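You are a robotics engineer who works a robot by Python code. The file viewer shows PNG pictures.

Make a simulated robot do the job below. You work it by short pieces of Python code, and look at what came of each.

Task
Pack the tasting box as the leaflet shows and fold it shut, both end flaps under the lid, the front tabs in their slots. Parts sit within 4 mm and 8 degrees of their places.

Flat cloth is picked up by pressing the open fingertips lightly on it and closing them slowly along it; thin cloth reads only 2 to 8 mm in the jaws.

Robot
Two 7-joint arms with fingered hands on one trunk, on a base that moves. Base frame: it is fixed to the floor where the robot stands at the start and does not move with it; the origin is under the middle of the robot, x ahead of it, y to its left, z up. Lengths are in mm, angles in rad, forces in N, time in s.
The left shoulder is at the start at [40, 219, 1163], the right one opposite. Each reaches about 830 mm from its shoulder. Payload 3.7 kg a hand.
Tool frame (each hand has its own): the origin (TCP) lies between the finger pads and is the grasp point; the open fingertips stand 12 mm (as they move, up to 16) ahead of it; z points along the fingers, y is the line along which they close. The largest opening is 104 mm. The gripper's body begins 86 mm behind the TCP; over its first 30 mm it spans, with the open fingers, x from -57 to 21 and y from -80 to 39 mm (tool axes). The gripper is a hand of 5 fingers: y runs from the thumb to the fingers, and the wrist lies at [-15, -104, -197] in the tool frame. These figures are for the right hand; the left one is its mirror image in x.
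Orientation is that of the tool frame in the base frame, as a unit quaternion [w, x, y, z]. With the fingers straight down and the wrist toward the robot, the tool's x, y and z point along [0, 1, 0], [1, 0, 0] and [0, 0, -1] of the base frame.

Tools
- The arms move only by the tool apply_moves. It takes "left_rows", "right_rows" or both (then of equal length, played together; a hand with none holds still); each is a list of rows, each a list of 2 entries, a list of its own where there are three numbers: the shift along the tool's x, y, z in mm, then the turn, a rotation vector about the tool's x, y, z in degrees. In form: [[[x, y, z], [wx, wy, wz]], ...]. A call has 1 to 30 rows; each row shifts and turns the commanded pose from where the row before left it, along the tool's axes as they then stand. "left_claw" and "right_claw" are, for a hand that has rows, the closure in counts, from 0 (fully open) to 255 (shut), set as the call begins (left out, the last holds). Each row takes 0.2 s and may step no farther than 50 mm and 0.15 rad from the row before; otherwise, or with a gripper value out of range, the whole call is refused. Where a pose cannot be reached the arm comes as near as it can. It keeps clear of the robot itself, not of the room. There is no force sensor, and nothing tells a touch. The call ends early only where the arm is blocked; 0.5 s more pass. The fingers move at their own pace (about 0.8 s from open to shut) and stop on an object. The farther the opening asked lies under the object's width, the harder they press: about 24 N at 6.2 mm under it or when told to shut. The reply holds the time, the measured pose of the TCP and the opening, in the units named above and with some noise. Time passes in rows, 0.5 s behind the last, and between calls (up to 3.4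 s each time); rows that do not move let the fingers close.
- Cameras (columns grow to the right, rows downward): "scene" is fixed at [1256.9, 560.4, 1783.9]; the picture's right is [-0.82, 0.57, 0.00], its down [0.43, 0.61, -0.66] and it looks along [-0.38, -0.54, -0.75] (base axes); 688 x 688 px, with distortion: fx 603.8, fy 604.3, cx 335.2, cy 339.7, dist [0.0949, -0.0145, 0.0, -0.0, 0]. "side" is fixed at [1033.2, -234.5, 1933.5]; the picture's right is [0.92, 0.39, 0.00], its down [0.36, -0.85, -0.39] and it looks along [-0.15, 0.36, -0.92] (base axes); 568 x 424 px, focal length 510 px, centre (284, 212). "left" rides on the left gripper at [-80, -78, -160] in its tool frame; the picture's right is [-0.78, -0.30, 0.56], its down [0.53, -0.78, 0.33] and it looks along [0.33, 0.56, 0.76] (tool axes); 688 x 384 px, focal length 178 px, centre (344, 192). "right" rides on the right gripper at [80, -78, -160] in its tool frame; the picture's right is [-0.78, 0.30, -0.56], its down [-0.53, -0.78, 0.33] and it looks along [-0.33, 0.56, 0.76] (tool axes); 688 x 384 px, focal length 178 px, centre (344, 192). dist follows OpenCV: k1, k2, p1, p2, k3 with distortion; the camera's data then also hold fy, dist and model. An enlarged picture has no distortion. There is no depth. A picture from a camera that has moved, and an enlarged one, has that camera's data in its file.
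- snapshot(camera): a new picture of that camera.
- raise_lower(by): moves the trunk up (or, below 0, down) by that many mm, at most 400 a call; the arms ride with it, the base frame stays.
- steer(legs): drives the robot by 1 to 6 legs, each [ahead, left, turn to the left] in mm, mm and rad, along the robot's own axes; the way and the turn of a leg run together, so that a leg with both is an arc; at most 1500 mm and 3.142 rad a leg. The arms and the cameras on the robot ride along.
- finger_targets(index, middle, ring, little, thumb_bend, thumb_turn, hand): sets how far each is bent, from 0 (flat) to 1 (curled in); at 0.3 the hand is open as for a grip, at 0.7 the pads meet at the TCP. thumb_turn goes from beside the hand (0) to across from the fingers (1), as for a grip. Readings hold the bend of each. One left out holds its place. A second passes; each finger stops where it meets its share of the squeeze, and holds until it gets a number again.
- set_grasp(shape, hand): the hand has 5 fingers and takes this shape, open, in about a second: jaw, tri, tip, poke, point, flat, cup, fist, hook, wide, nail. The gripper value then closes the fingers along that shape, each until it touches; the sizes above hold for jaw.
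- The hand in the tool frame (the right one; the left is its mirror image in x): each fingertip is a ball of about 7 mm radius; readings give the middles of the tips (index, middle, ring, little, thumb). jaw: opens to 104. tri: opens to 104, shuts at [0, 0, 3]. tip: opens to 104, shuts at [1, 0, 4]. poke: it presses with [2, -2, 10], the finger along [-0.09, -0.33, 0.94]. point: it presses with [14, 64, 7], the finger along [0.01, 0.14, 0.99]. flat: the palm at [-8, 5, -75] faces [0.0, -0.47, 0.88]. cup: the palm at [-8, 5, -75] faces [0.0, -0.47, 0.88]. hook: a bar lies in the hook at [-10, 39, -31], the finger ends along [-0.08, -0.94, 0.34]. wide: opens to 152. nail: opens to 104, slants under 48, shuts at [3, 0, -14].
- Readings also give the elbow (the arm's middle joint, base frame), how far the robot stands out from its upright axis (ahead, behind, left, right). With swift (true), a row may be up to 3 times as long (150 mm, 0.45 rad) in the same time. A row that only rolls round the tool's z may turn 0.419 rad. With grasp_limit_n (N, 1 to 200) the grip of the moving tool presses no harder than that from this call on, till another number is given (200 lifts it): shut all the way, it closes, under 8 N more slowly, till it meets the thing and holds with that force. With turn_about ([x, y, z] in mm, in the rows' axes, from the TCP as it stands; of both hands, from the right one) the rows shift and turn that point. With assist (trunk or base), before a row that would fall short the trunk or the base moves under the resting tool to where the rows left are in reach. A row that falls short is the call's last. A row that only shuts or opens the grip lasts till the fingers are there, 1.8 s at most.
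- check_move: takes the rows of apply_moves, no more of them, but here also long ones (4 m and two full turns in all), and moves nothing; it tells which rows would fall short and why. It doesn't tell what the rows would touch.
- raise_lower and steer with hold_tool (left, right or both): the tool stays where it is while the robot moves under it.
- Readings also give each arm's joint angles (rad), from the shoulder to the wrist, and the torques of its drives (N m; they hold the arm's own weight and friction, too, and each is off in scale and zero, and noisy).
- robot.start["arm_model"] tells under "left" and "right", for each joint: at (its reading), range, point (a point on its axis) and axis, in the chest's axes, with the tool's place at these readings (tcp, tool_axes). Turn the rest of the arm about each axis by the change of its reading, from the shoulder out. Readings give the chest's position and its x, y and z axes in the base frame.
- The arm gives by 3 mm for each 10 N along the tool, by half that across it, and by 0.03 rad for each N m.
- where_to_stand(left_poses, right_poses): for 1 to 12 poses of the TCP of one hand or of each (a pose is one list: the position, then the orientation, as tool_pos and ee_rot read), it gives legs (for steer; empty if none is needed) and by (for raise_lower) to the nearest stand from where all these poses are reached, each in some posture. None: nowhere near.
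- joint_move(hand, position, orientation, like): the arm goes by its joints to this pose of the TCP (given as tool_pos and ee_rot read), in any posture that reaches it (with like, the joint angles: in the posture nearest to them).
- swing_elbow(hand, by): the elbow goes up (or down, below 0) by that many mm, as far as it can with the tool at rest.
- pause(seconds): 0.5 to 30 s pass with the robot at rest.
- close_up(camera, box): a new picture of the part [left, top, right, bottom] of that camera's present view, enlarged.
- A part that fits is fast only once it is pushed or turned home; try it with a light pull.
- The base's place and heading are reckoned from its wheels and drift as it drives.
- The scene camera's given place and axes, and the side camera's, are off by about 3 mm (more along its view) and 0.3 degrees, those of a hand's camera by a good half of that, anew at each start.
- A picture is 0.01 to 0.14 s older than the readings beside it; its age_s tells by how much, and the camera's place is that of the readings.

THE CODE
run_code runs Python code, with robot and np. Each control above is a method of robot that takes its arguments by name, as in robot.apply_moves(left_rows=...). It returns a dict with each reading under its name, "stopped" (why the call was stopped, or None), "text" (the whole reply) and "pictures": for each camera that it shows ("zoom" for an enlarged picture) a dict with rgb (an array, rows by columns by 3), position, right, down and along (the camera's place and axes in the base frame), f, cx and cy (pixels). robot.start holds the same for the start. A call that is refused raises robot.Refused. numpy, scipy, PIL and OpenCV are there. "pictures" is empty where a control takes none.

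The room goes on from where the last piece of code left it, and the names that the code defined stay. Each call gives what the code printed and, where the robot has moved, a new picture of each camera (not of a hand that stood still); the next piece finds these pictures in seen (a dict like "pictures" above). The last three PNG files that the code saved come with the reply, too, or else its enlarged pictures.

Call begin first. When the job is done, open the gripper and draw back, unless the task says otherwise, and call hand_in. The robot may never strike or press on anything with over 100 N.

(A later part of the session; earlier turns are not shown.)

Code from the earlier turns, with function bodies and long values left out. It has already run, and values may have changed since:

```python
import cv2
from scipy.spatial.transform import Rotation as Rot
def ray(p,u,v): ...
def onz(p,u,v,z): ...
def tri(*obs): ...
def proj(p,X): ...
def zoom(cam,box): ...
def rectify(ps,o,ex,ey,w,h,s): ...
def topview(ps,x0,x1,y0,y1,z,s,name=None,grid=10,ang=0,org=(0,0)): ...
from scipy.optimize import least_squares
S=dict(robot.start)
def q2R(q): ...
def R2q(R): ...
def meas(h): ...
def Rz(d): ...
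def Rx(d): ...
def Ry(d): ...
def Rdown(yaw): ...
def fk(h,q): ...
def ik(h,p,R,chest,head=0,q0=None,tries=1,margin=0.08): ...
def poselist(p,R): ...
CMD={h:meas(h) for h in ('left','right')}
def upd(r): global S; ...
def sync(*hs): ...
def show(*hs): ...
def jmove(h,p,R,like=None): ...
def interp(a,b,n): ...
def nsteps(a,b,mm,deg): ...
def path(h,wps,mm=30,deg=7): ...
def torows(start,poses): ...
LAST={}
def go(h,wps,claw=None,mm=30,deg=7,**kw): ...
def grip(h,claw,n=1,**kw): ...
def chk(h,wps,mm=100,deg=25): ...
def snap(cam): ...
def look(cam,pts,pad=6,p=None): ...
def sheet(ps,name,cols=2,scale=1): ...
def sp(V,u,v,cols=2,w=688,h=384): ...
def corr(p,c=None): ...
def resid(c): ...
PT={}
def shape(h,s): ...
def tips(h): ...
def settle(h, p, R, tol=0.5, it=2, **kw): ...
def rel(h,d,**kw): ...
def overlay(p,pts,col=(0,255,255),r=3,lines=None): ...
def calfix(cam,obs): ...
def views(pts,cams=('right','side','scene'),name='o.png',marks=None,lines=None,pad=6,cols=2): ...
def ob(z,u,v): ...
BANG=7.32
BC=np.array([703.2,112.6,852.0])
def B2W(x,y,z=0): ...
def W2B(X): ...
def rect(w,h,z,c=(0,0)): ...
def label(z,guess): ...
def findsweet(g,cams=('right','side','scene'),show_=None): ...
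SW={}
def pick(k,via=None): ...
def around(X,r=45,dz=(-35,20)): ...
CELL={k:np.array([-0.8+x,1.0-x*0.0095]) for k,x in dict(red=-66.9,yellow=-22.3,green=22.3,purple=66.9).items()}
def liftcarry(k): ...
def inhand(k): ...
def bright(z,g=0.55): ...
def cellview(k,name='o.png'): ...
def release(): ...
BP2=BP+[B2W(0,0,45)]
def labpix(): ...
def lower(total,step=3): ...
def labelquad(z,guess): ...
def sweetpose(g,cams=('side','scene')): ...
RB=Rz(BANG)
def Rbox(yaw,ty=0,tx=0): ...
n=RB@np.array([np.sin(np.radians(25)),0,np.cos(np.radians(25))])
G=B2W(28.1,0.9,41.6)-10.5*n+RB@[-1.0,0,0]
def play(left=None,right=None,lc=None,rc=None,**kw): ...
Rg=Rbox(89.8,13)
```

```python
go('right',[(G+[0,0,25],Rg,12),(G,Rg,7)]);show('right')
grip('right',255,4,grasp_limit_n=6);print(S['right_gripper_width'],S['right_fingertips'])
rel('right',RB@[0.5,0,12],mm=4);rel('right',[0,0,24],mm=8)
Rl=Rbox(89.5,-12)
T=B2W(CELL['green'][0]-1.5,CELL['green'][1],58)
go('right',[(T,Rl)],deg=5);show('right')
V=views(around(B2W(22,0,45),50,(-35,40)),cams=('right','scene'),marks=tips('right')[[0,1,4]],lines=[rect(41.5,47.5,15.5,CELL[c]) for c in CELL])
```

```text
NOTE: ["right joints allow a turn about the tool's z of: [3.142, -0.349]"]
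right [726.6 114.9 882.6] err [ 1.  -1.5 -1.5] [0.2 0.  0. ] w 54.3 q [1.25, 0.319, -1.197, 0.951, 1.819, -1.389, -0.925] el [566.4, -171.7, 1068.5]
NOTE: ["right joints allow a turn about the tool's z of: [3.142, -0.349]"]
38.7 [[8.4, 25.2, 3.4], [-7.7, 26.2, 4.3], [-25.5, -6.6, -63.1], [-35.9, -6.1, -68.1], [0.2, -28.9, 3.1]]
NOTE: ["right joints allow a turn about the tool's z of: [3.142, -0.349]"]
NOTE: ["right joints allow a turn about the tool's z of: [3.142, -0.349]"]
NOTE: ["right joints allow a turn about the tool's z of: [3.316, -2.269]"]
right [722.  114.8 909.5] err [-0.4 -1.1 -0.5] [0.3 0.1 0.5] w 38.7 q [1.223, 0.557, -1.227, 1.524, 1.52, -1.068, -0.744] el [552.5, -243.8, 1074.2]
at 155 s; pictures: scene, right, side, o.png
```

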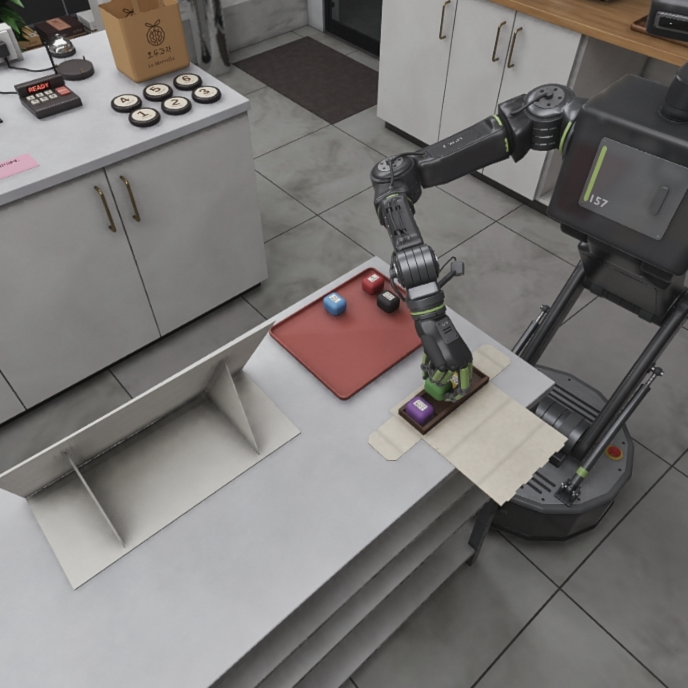

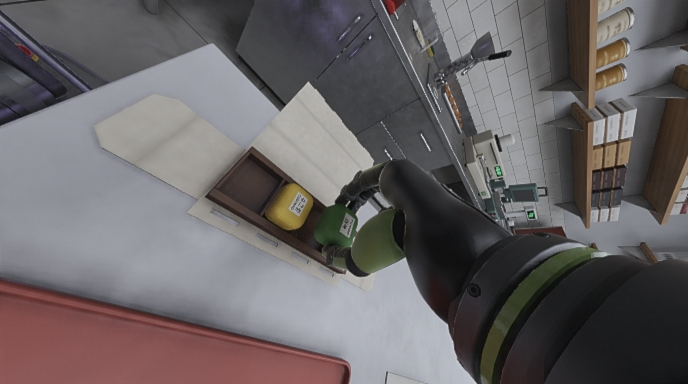

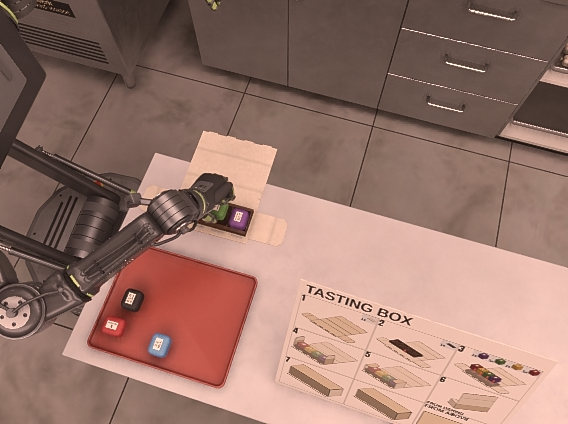

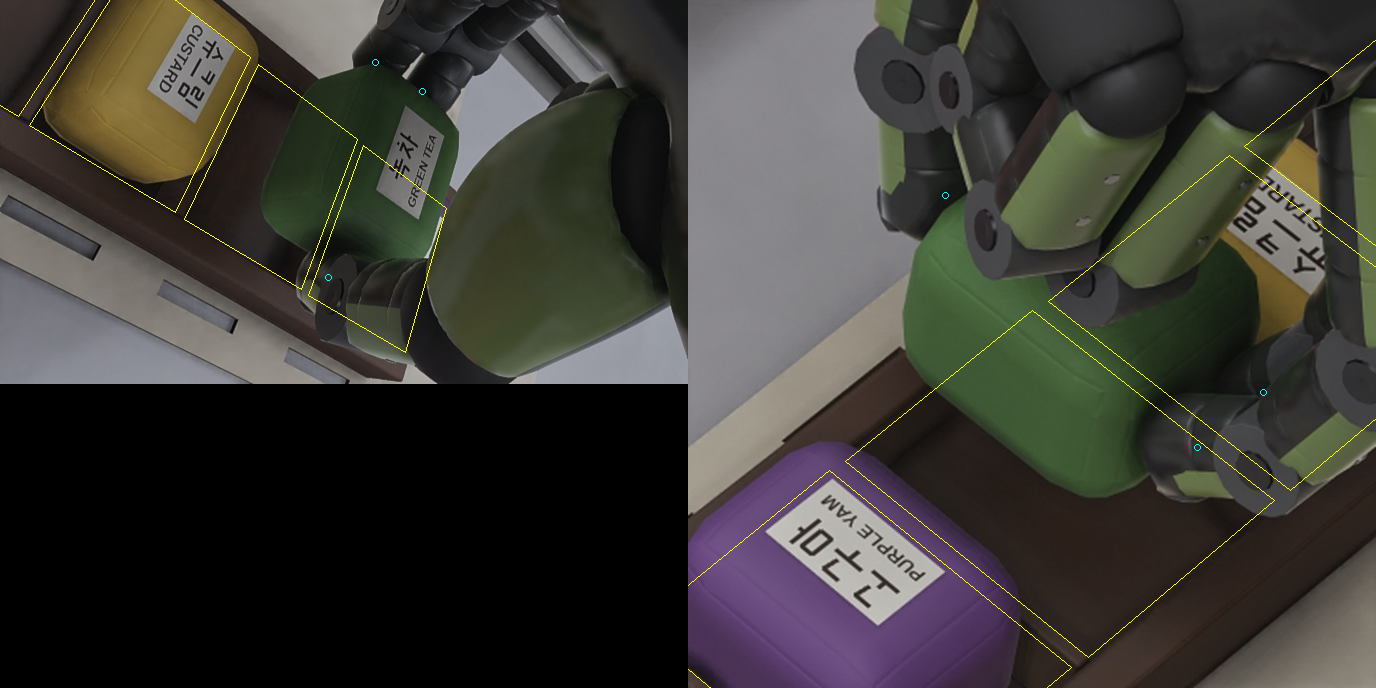

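```python
import builtins
_play=play
def play(*a,**k):
    import io,contextlib
    b=io.StringIO()
    try:
        with contextlib.redirect_stdout(b): r=_play(*a,**k)
    finally:
        for l in b.getvalue().split('\n'):
            if l and not (l.startswith('NOTE') and l.count('",')==0 and l.count("',")==0 and 'joints allow' in l): print(l)
    return r
from scipy.ndimage import map_coordinates
def refinequad(z,q):
    g=z['rgb'].astype(float).min(2);L=[]
    for i in range(4):
        a,b=q[i],q[(i+1)%4];d=(b-a)/np.linalg.norm(b-a);nn=np.array([d[1],-d[0]])
        if nn@((a+b)/2-q.mean(0))<0: nn=-nn
        P_=[]
        for t in np.linspace(.12,.88,25):
            c=a+(b-a)*t;s=np.arange(-3,5.01,.25);v=map_coordinates(g,[c[1]+s*nn[1]-.5,c[0]+s*nn[0]-.5],order=1)
            w=np.maximum(-np.gradient(v),0)**2
            P_.append(c+nn*(w@s)/w.sum())
        vx,vy,x0,y0=cv2.fitLine(np.array(P_,np.float32),cv2.DIST_HUBER,0,.01,.01)[:,0];L.append(np.cross([x0,y0,1],[x0+vx*100,y0+vy*100,1]))
    o=[np.cross(L[i-1],L[i]) for i in range(4)];return np.array([p[:2]/p[2] for p in o])
def labelpnp(g,cam='right'):
    z=look(cam,around(g,22,(-5,5)),2);pc,q=labelquad(z,g);q=refinequad(z,q)
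    M=np.array([[-7,-11,0],[7,-11,0],[7,11,0],[-7,11,0.]])
    def f(x):
        Wd=[B2W(*(x[:3]+Rot.from_euler('xyz',x[3:],degrees=True).apply(m))) for m in M]
        return np.concatenate([proj(pc,w)-qq for w,qq in zip(Wd,q)])
    s=least_squares(f,np.r_[W2B(g),0,0,0]);print('label',s.x[:3],'rx ry rz',s.x[3:],'res',np.abs(s.fun).max().round(2),'bottom',(s.x[:3]+Rot.from_euler('xyz',s.x[3:],degrees=True).apply([0,0,-34.5]))[:2]);return s.x
x=labelpnp(meas('right')[0]+[0,0,10]);y=labelpnp(B2W(*CELL['yellow'],37));y2=labelpnp(B2W(*CELL['purple'],37),'scene');print(CELL)
```

```text
label [19.45 -1.16 69.07] rx ry rz [ 0.06 -2.62 -0.55] res 0.08 bottom [21.03 -1.14]
label [-25.3    1.8   36.65] rx ry rz [-0.36  0.35 -1.36] res 0.06 bottom [-25.52   1.59]
label [68.43 -0.3  41.28] rx ry rz [ 0.53  0.05 -0.78] res 0.03 bottom [68.4   0.02]
{'red': array([-68.2 ,   1.64]), 'yellow': array([-23.6 ,   1.21]), 'green': array([21.  ,  0.79]), 'purple': array([65.6 ,  0.36])}
at 155 s; pictures: 374_zoom.png, 376_zoom.png, 378_zoom.png
```

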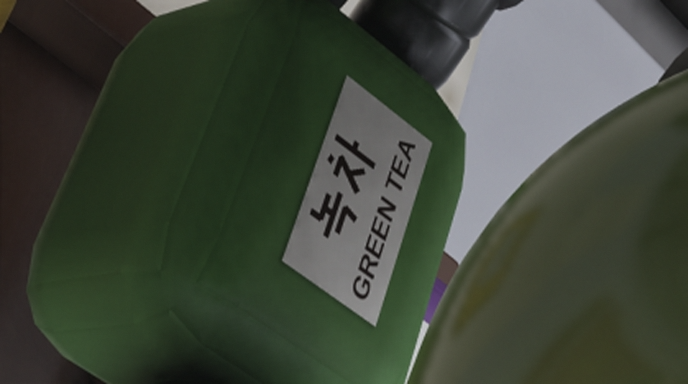

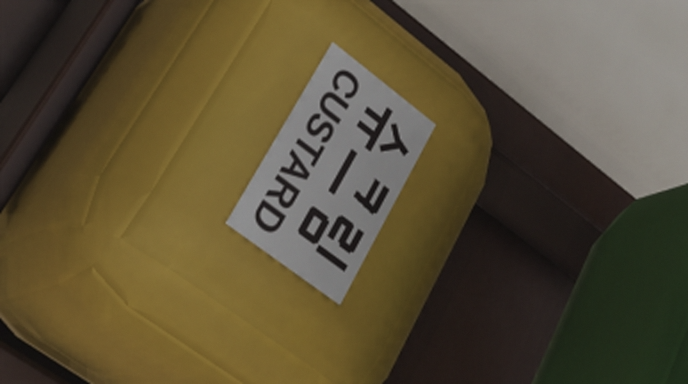

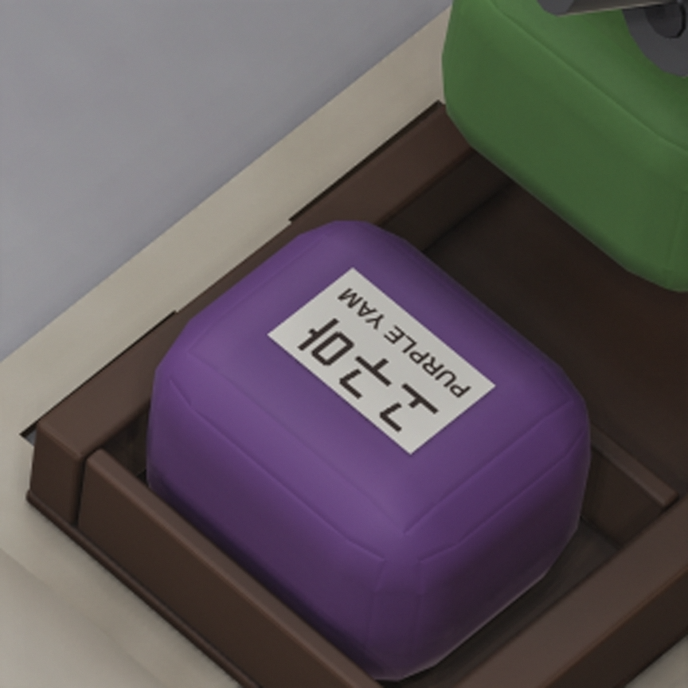

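```python
Rl=Rbox(89.5,-9.4)
go('right',[(CMD['right'][0]+RB@[0.6,1.8,0],Rl)])
rel('right',[0,0,-16],mm=4)
x=labelpnp(meas('right')[0]+[0,0,10]);y=labelpnp(B2W(*CELL['yellow'],37));q=cellview('green')
```

```text
label [19.73  1.92 52.41] rx ry rz [-0.16  0.44 -0.46] res 0.07 bottom [19.46  1.82]
label [-26.32   3.05  36.56] rx ry rz [-0.24  0.3  -1.3 ] res 0.03 bottom [-26.5    2.91]
at 157 s; pictures: scene, right, side, o.png
```

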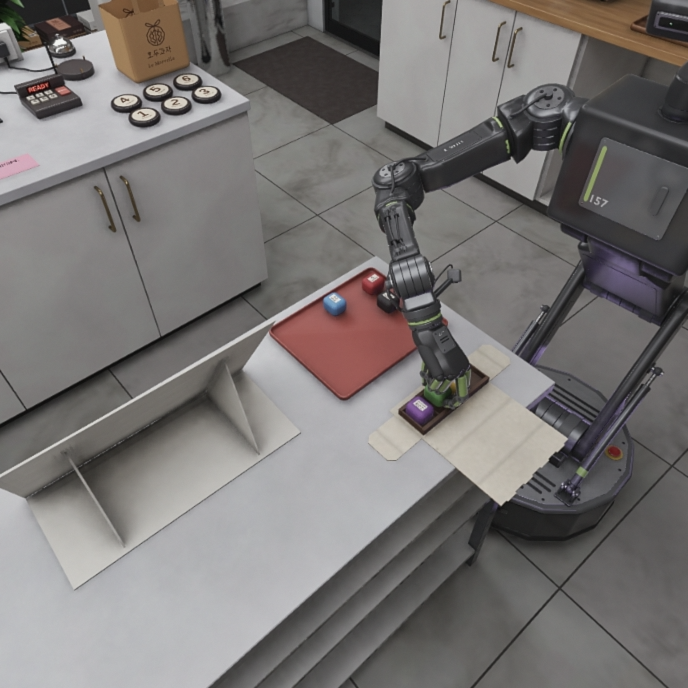

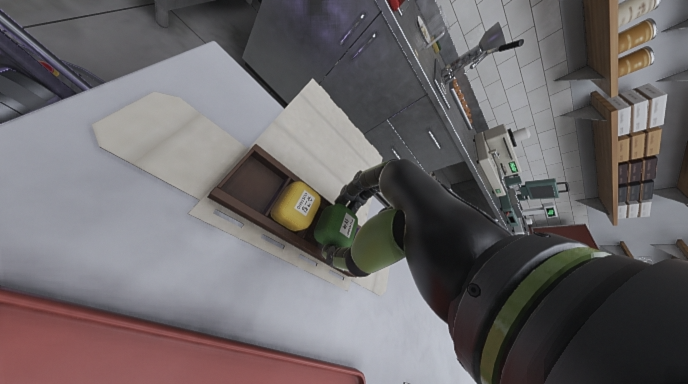

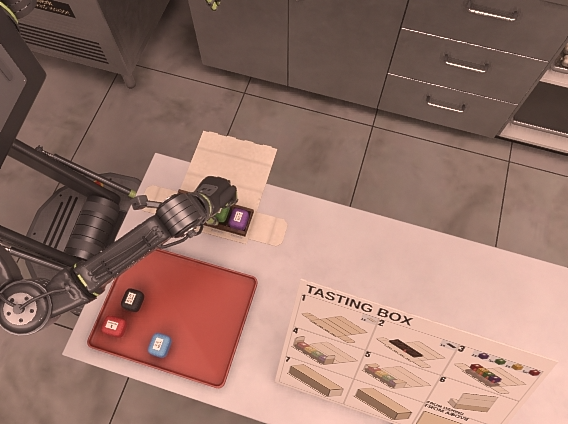

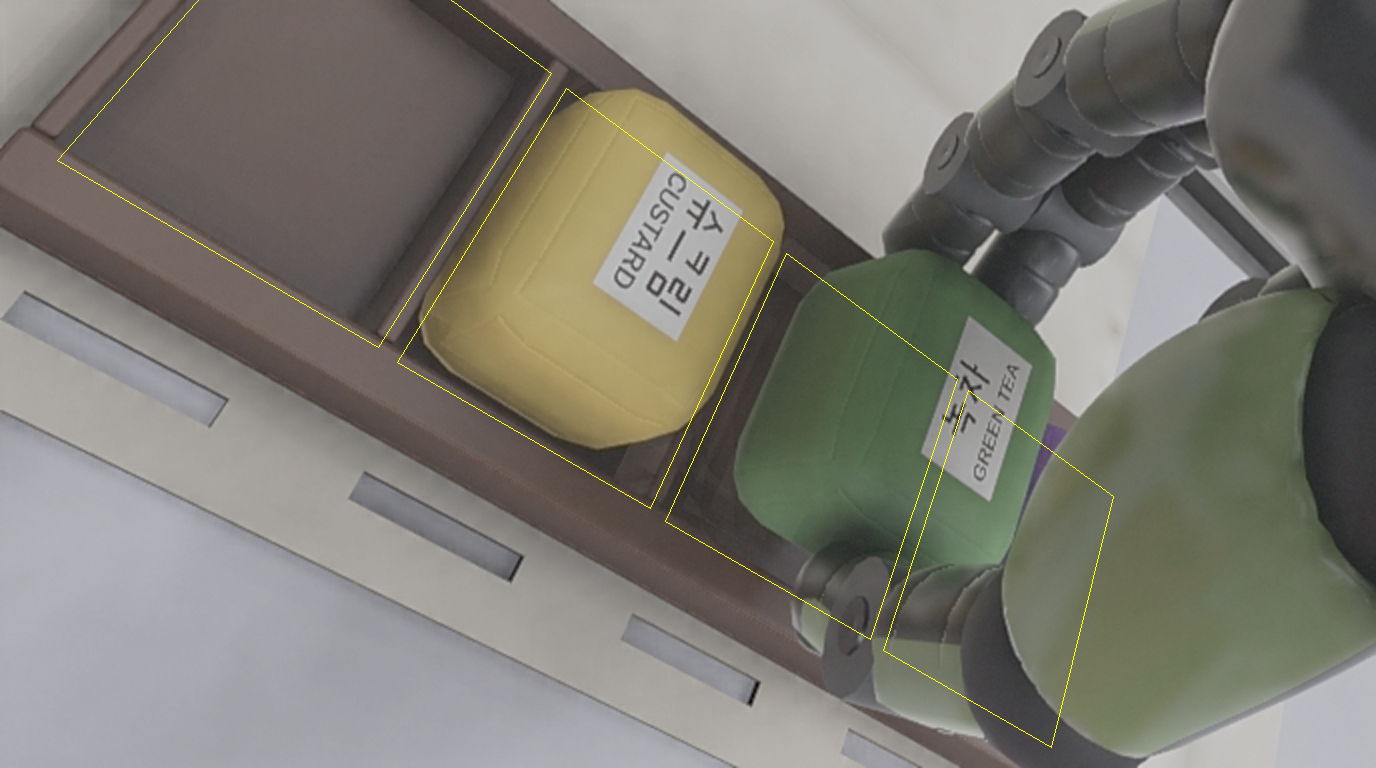

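```python
rel('right',RB@[0,0.6,0])
ok=lower(15)
x=labelpnp(meas('right')[0]+[0,0,10]);y=labelpnp(B2W(*CELL['yellow'],37))
if ok and abs(x[2]-y[2])<3 and abs(x[4])<4:
    release();go('right',[([700,-60,960],Rdown(60))])
    for k in('yellow','green','purple'): sweetpose(B2W(*CELL[k],37))
    V=views(BP2,lines=[rect(41.5,47.5,15.5,CELL[c]) for c in CELL],marks=[PT[k] for k in('fn','ff','bn','bf')])
```

```text
[326. 194.] (21.9, 13.9) -0.0
3 890.8 [326. 194.] (21.8, 13.9) -0.0
6 888.0 [329. 198.] (22.0, 13.4) 0.4
9 884.5 [330. 199.] (22.1, 13.3) 0.5
12 881.6 [330. 199.] (22.1, 13.4) 0.4
15 881.0 [330. 201.] (22.3, 13.3) 0.3
label [23.36  2.66 40.79] rx ry rz [ 0.03  3.48 -0.01] res 0.05 bottom [21.27  2.68]
label [-24.75   2.02  37.13] rx ry rz [-0.38  0.31 -1.36] res 0.03 bottom [-24.94   1.79]
at 160 s; pictures: scene, right, side, 400_zoom.png, 402_zoom.png, 404_zoom.png
```

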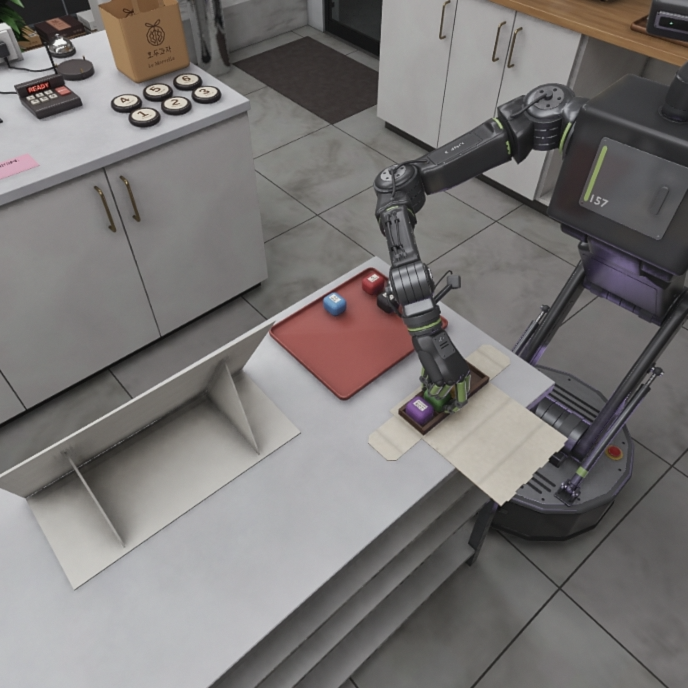

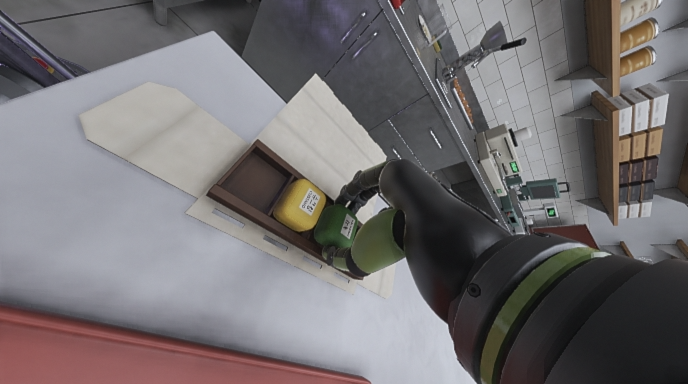

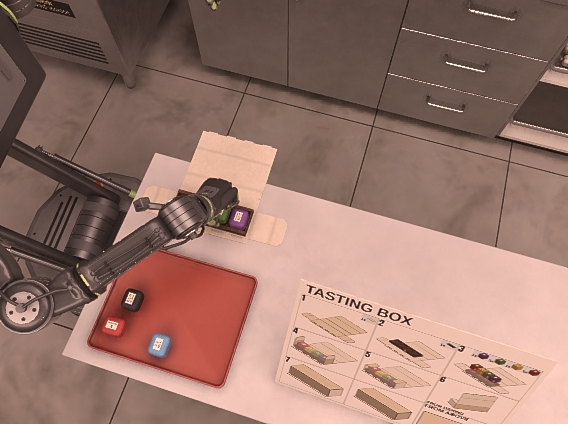

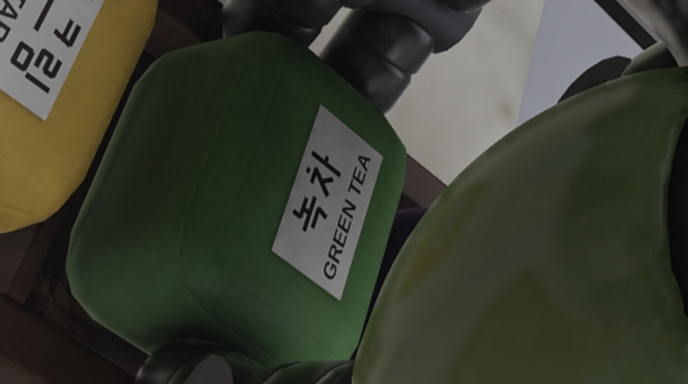

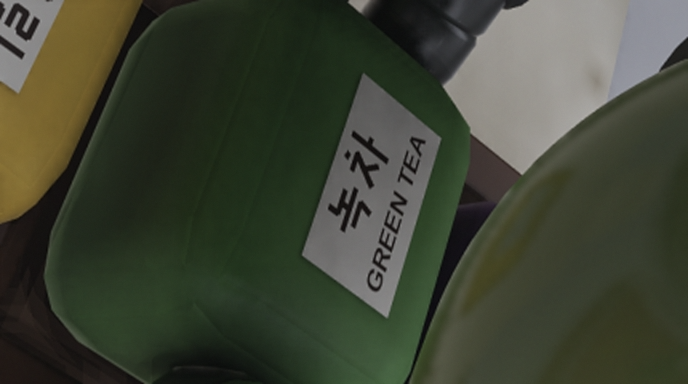

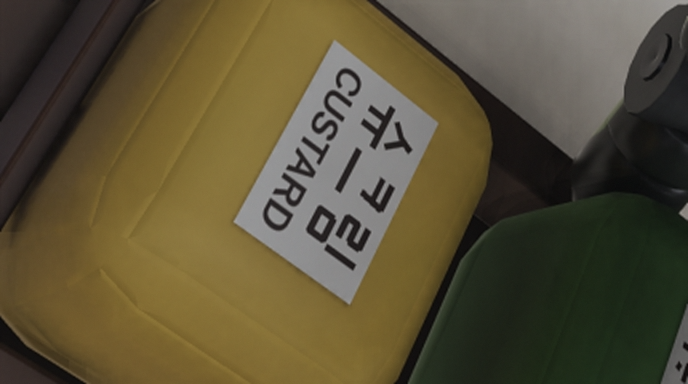

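```python
release();go('right',[([700,-60,960],Rdown(60))])
for k in('yellow','green','purple'): sweetpose(B2W(*CELL[k],37))
V=views(BP2,lines=[rect(41.5,47.5,15.5,CELL[c]) for c in CELL],marks=[PT[k] for k in('fn','ff','bn','bf')])
```

```text
51.4
centre [-25.45   1.56  36.65] size 13.8 21.7 tilt x 0.1 tilt y -0.0 yaw -1.1
centre [20.77  0.81 36.78] size 13.7 21.8 tilt x -0.4 tilt y 0.2 yaw 3.7
centre [65.7  -1.74 36.87] size 13.8 21.8 tilt x 0.4 tilt y -0.1 yaw -0.2
at 166 s; pictures: scene, right, side, o.png
```

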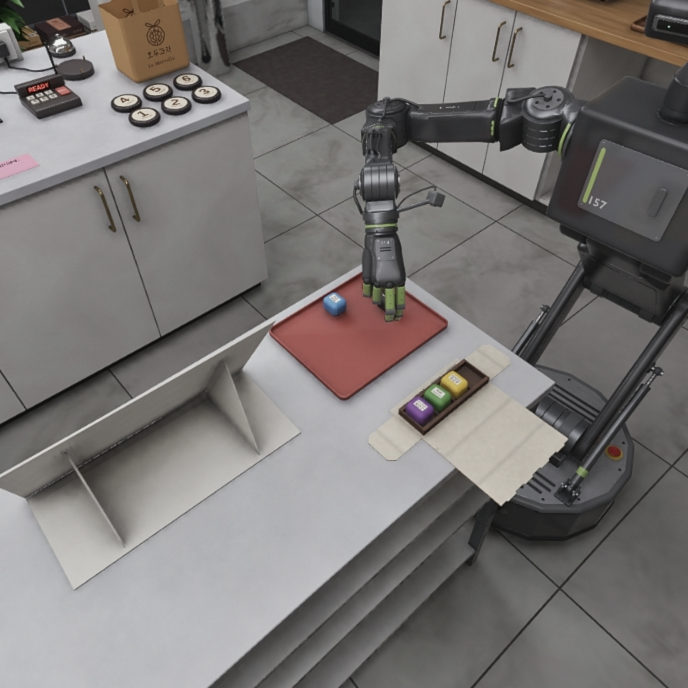

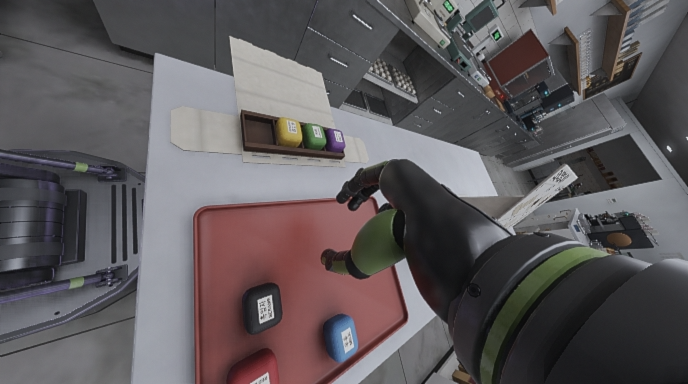

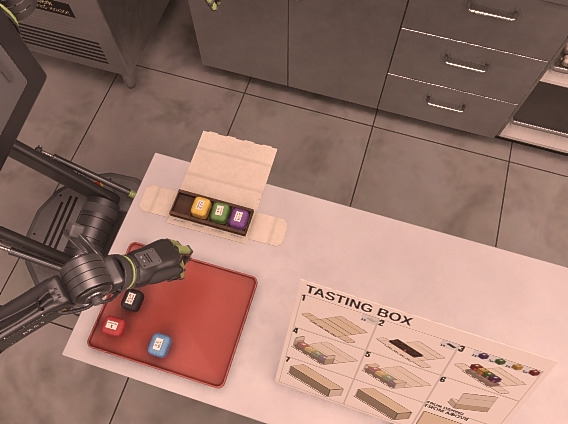

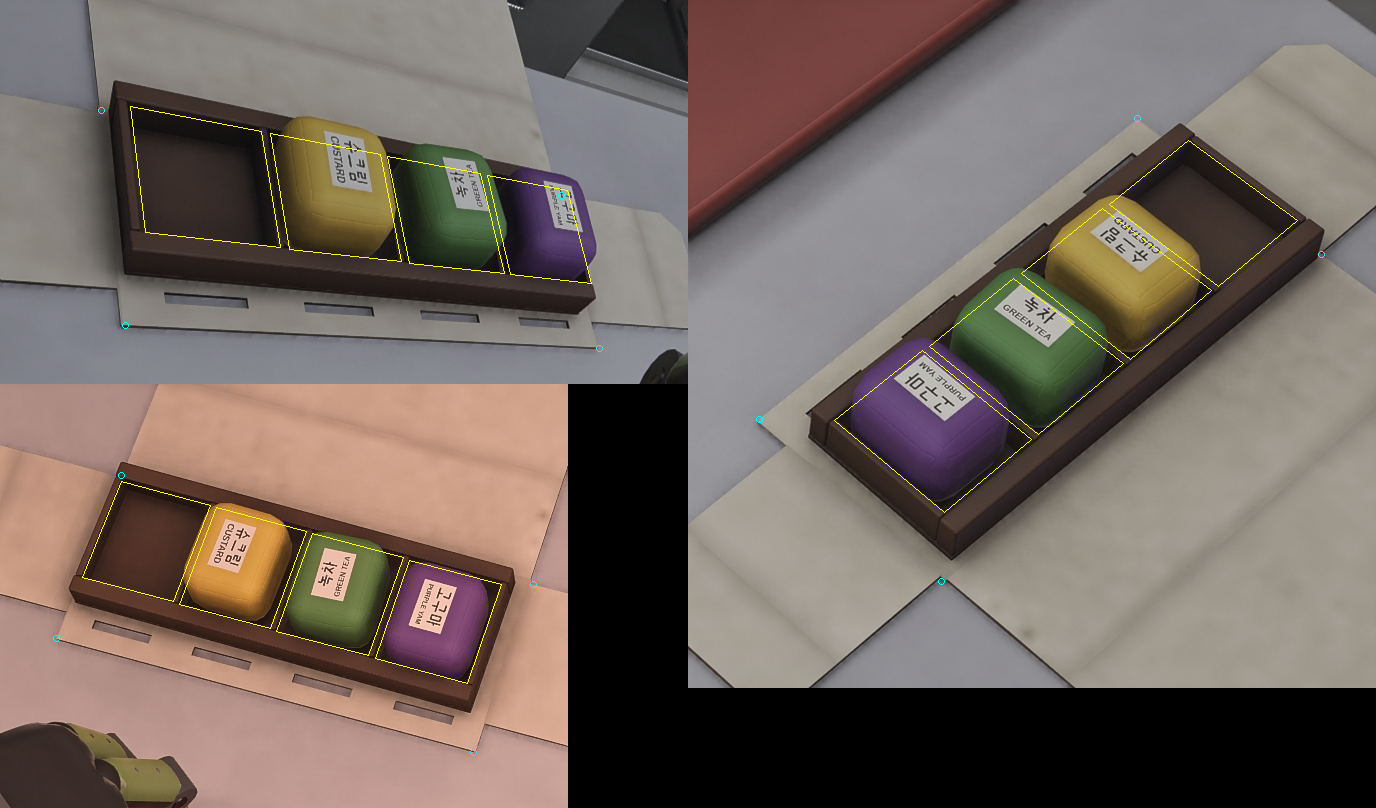

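```python
go('right',[([650,-190,950],Rdown(20))])
x=findsweet([632,-198,888],cams=('right','scene'));SW['red']=(x[0],8.2)
pick('red')
x=labelpnp(meas('right')[0]+[0,0,12]);print(W2B(meas('right')[0]))
T=liftcarry('red')
x=labelpnp(meas('right')[0]+[0,0,12]);q=cellview('red')
```

```text
[ 633.06 -198.19  887.45] [0.2, 0.2] [(8.3, (22.1, 14.0)), (8.1, (22.1, 13.9))]
right [ 634.1 -198.5  872.8] err [ 1.  -0.3 -2.7] [ 0.1  0.1 -0.1] w 57.2 q [0.965, 1.532, -1.3, 2.26, 0.773, -0.92, 1.042] el [350.6, -445.4, 1145.0]
label [-132.71 -275.63   81.2 ] rx ry rz [ 40.84 -12.75  14.83] res 15.77 bottom [-132.92 -252.35]
[-108.17 -299.76   20.8 ]
38.1 [[7.9, 25.4, 3.8], [-9.5, 23.7, 3.7], [-24.5, -7.5, -62.7], [-35.9, -8.2, -67.8], [-0.7, -29.8, 3.3]]
38.2 [[7.9, 25.4, 3.8], [-9.3, 24.1, 3.9], [-25.2, -4.4, -66.3], [-36.9, -5.5, -70.3], [-0.7, -29.8, 3.3]]
right [637.1 104.  896.5] err [ 1.8 -1.5 -0.5] [ 0.1 -0.1 -0.1] w 38.2 q [1.206, 0.637, -1.283, 1.731, 1.604, -1.105, -0.538] el [539.5, -267.4, 1068.0]
label [-66.74  -0.8   60.05] rx ry rz [-0.54  1.7  -1.04] res 0.03 bottom [-67.77  -1.11]
at 180 s; pictures: scene, right, side, o.png
```

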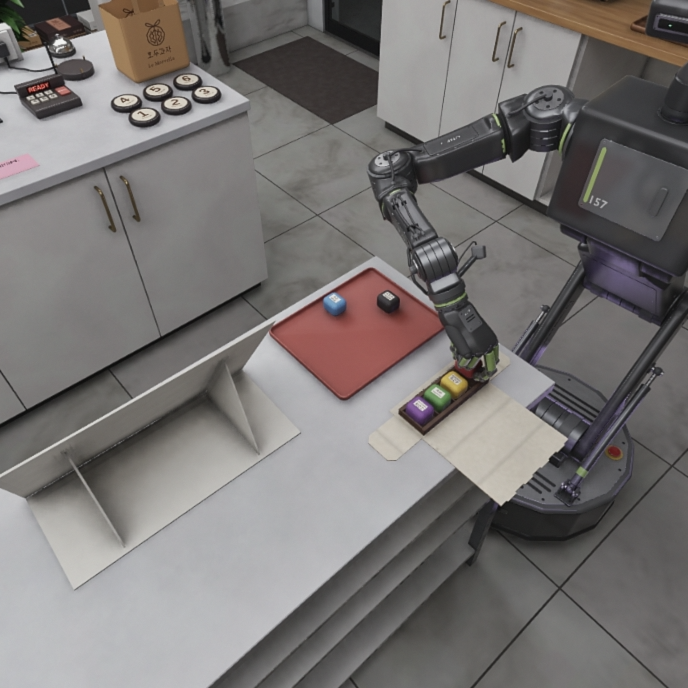

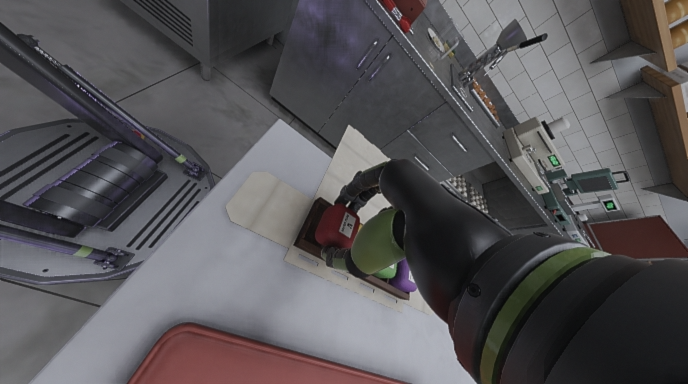

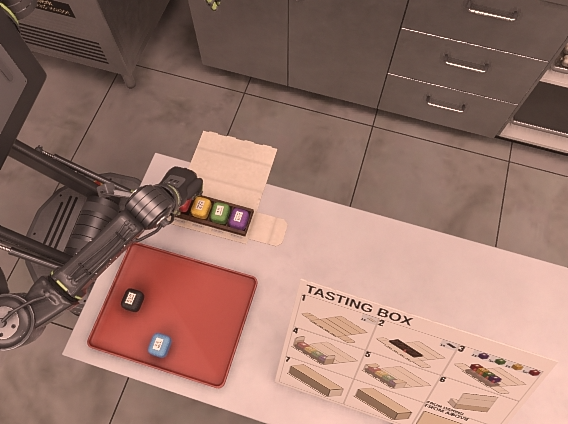

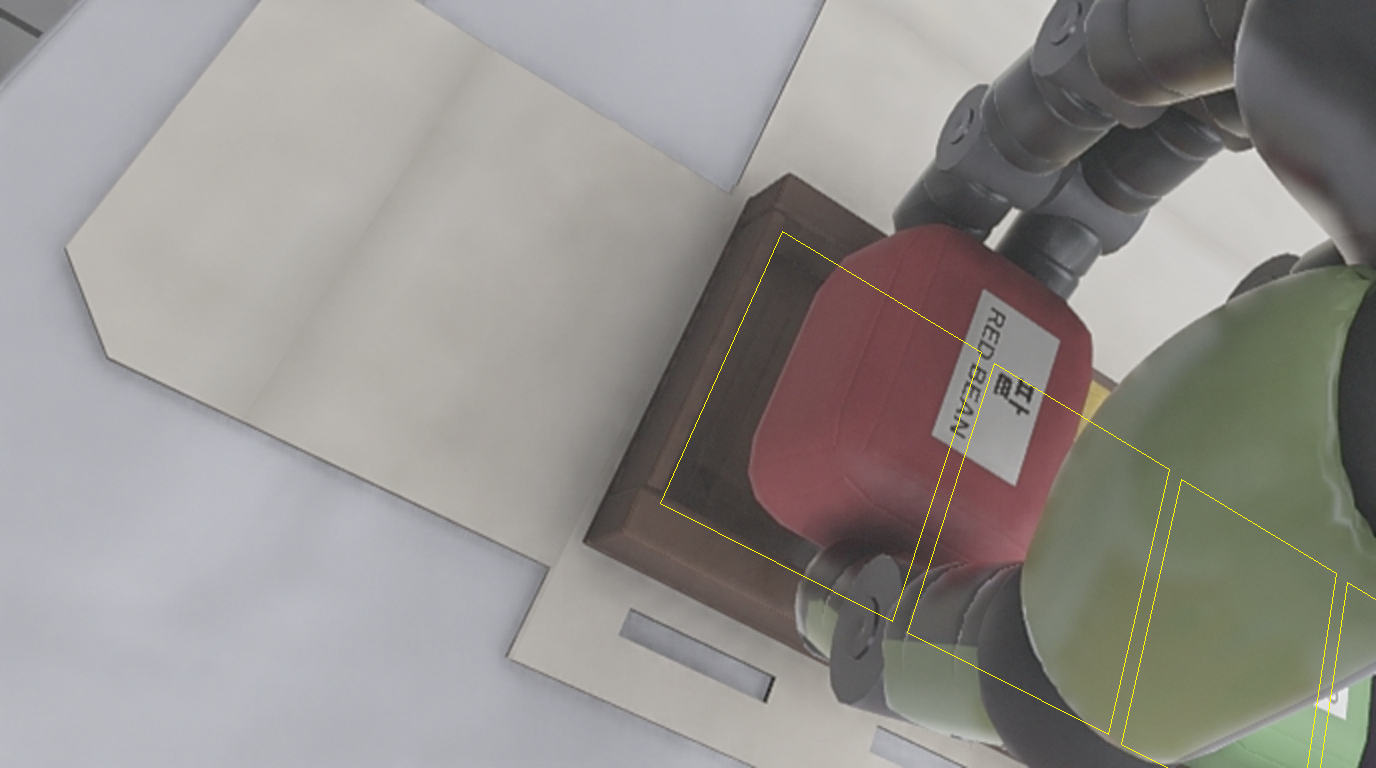

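```python
go('right',[(CMD['right'][0]+RB@[-1.0,3.6,0],Rbox(89.8,-1.5))])
rel('right',[0,0,-7],mm=4)
x=labelpnp(meas('right')[0]+[0,0,14]);q=cellview('red')
```

```text
label [-68.32   0.8   53.54] rx ry rz [-0.72  0.3  -0.71] res 0.06 bottom [-68.51   0.37]
at 181 s; pictures: scene, right, side, o.png
```

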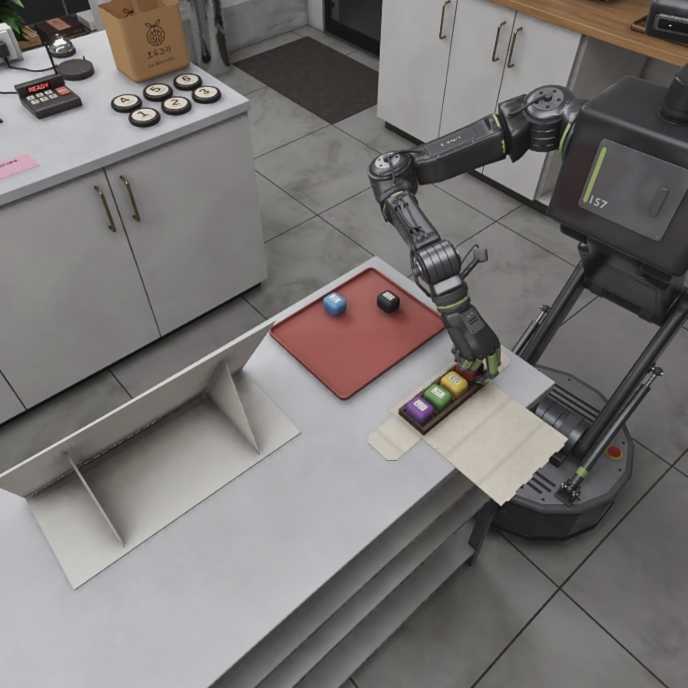

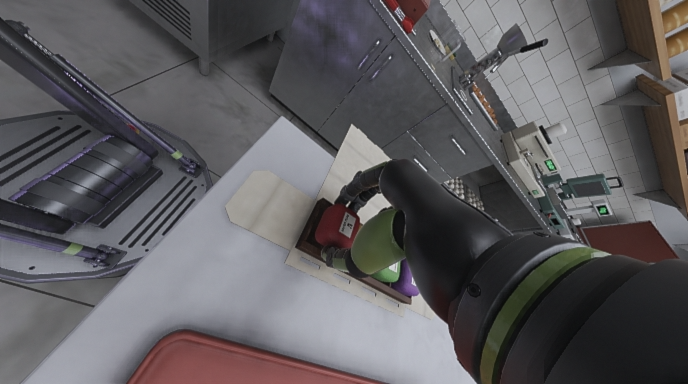

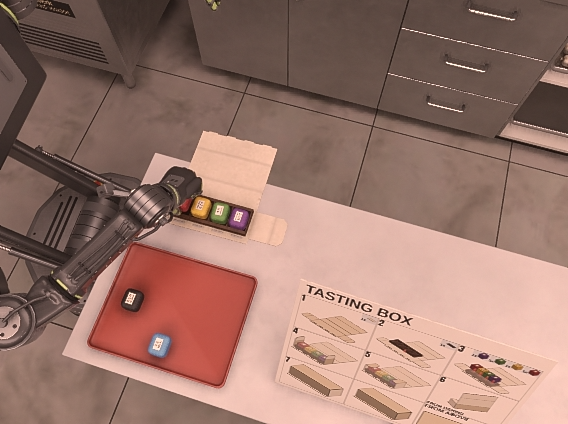

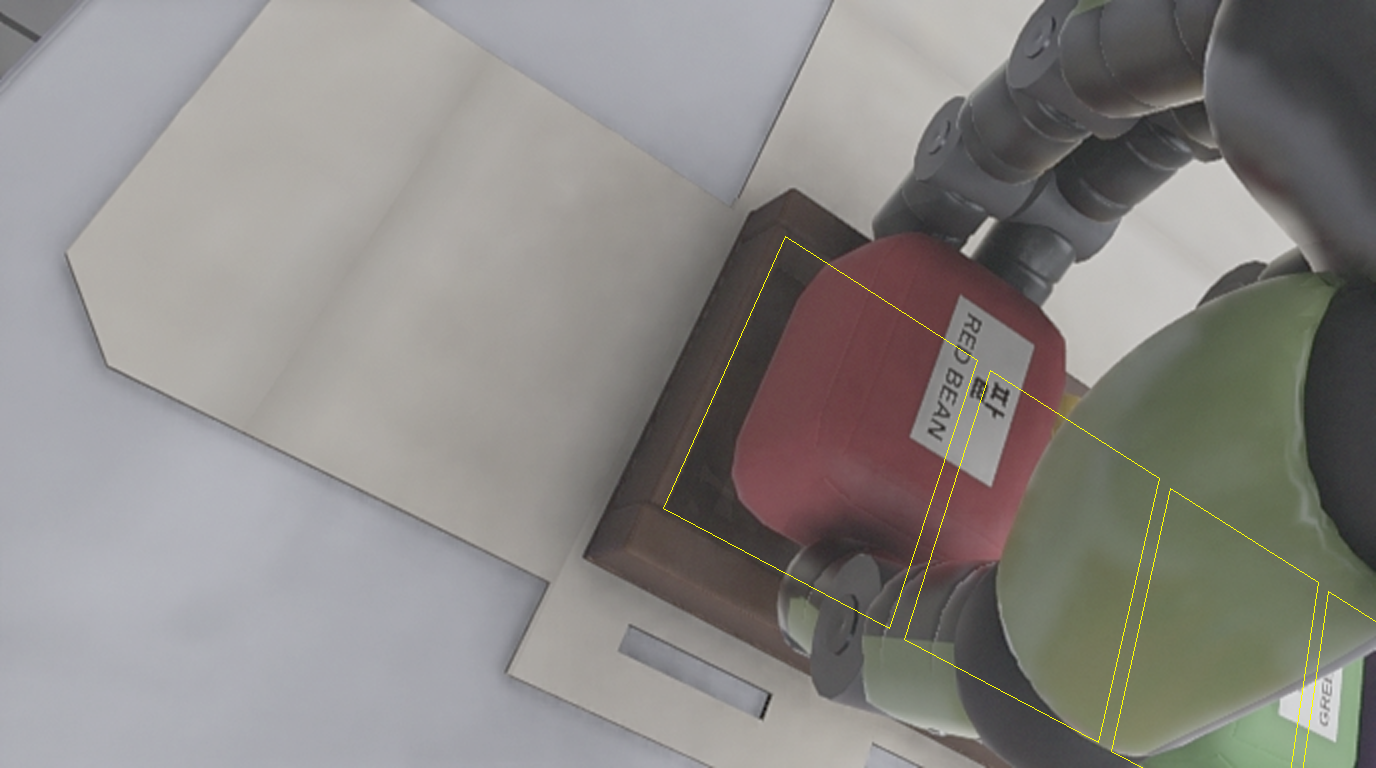

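```python
rel('right',RB@[0.3,1.0,0])
ok=lower(11.5)
x=labelpnp(meas('right')[0]+[0,0,14])
if ok and x[2]<45 and abs(x[4])<5:
    release();go('right',[([700,-60,960],Rdown(60))])
    for k in CELL: sweetpose(B2W(*CELL[k],37))
    V=views(BP2,lines=[rect(41.5,47.5,15.5,CELL[c]) for c in CELL],marks=[PT[k] for k in('fn','ff','bn','bf')])
```

```text
[328. 190.] (22.3, 14.2) 0.0
3 888.1 [328. 190.] (22.4, 14.2) 0.1
6 882.7 [328. 190.] (22.6, 14.4) 0.1
9 882.4 [328. 190.] (22.3, 14.2) 0.1
11.5 881.0 [328. 191.] (22.4, 14.3) 0.1
label [-69.17   2.8   44.05] rx ry rz [-0.48  0.37 -0.49] res 0.02 bottom [-69.39   2.52]
51.9
centre [-69.68   1.94  36.47] size 13.6 21.7 tilt x -0.5 tilt y 0.1 yaw 1.7
centre [-25.63   1.69  36.66] size 13.6 21.7 tilt x -0.6 tilt y -0.2 yaw -1.0
centre [20.44  0.91 36.64] size 13.6 21.8 tilt x -0.8 tilt y 0.5 yaw 3.2
centre [65.54 -1.57 36.95] size 13.9 21.8 tilt x -0.0 tilt y -0.1 yaw -0.5
at 190 s; pictures: scene, right, side, o.png
```

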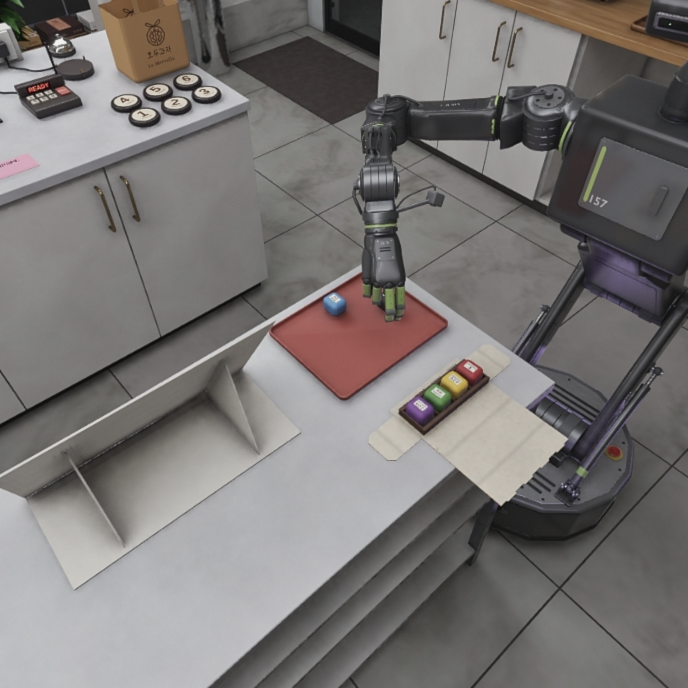

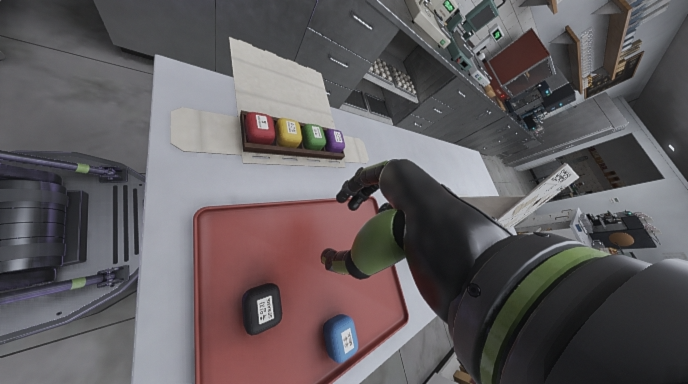

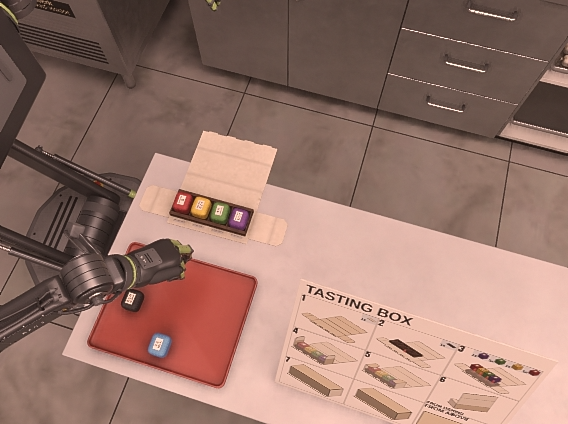

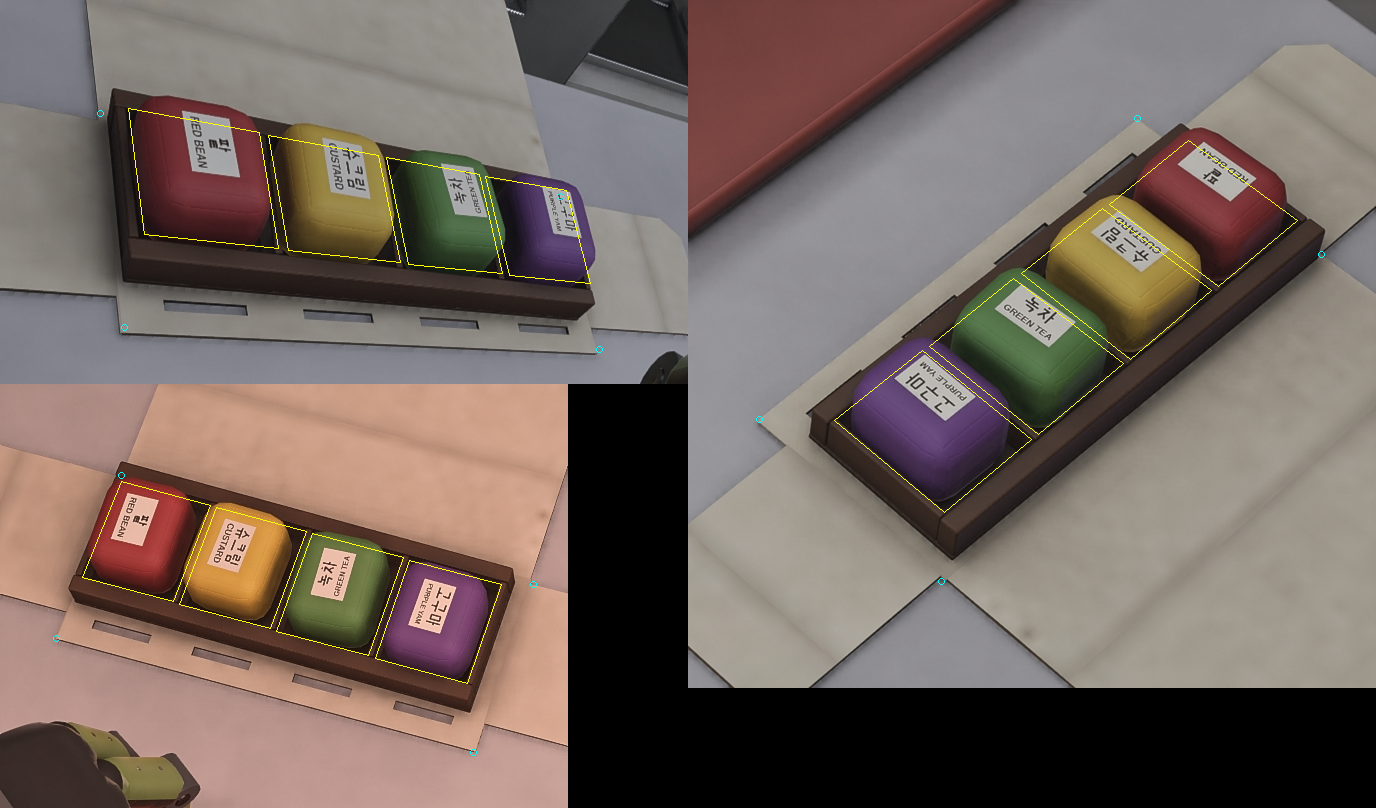

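```python
go('right',[([640,-130,1000],Rdown(40))])
def btop(cam,x0,x1,y0,y1,z,s,name=None,tiles=(2,1),grid=10):
    xs=np.linspace(x0,x1,tiles[0]+1);ys=np.linspace(y0,y1,tiles[1]+1);zs=[];p=snap(cam)
    for i in range(tiles[0]):
        for j in range(tiles[1]):
            zs.append(corr(look(cam,[B2W(a,b,z) for a in xs[i:i+2] for b in ys[j:j+2]],6,p)))
    return topview(zs,x0,x1,y0,y1,BC[2]+z,s,name,grid=grid,ang=np.radians(BANG),org=BC[:2])
btop('side',-185,-45,-60,60,0,8,'a.png',(1,1));btop('side',45,185,-60,60,0,8,'b.png',(1,1));btop('side',-110,110,20,220,0,5,'c.png',(2,2))
```

```text
at 191 s; pictures: scene, right, side, a.png, b.png, c.png
```

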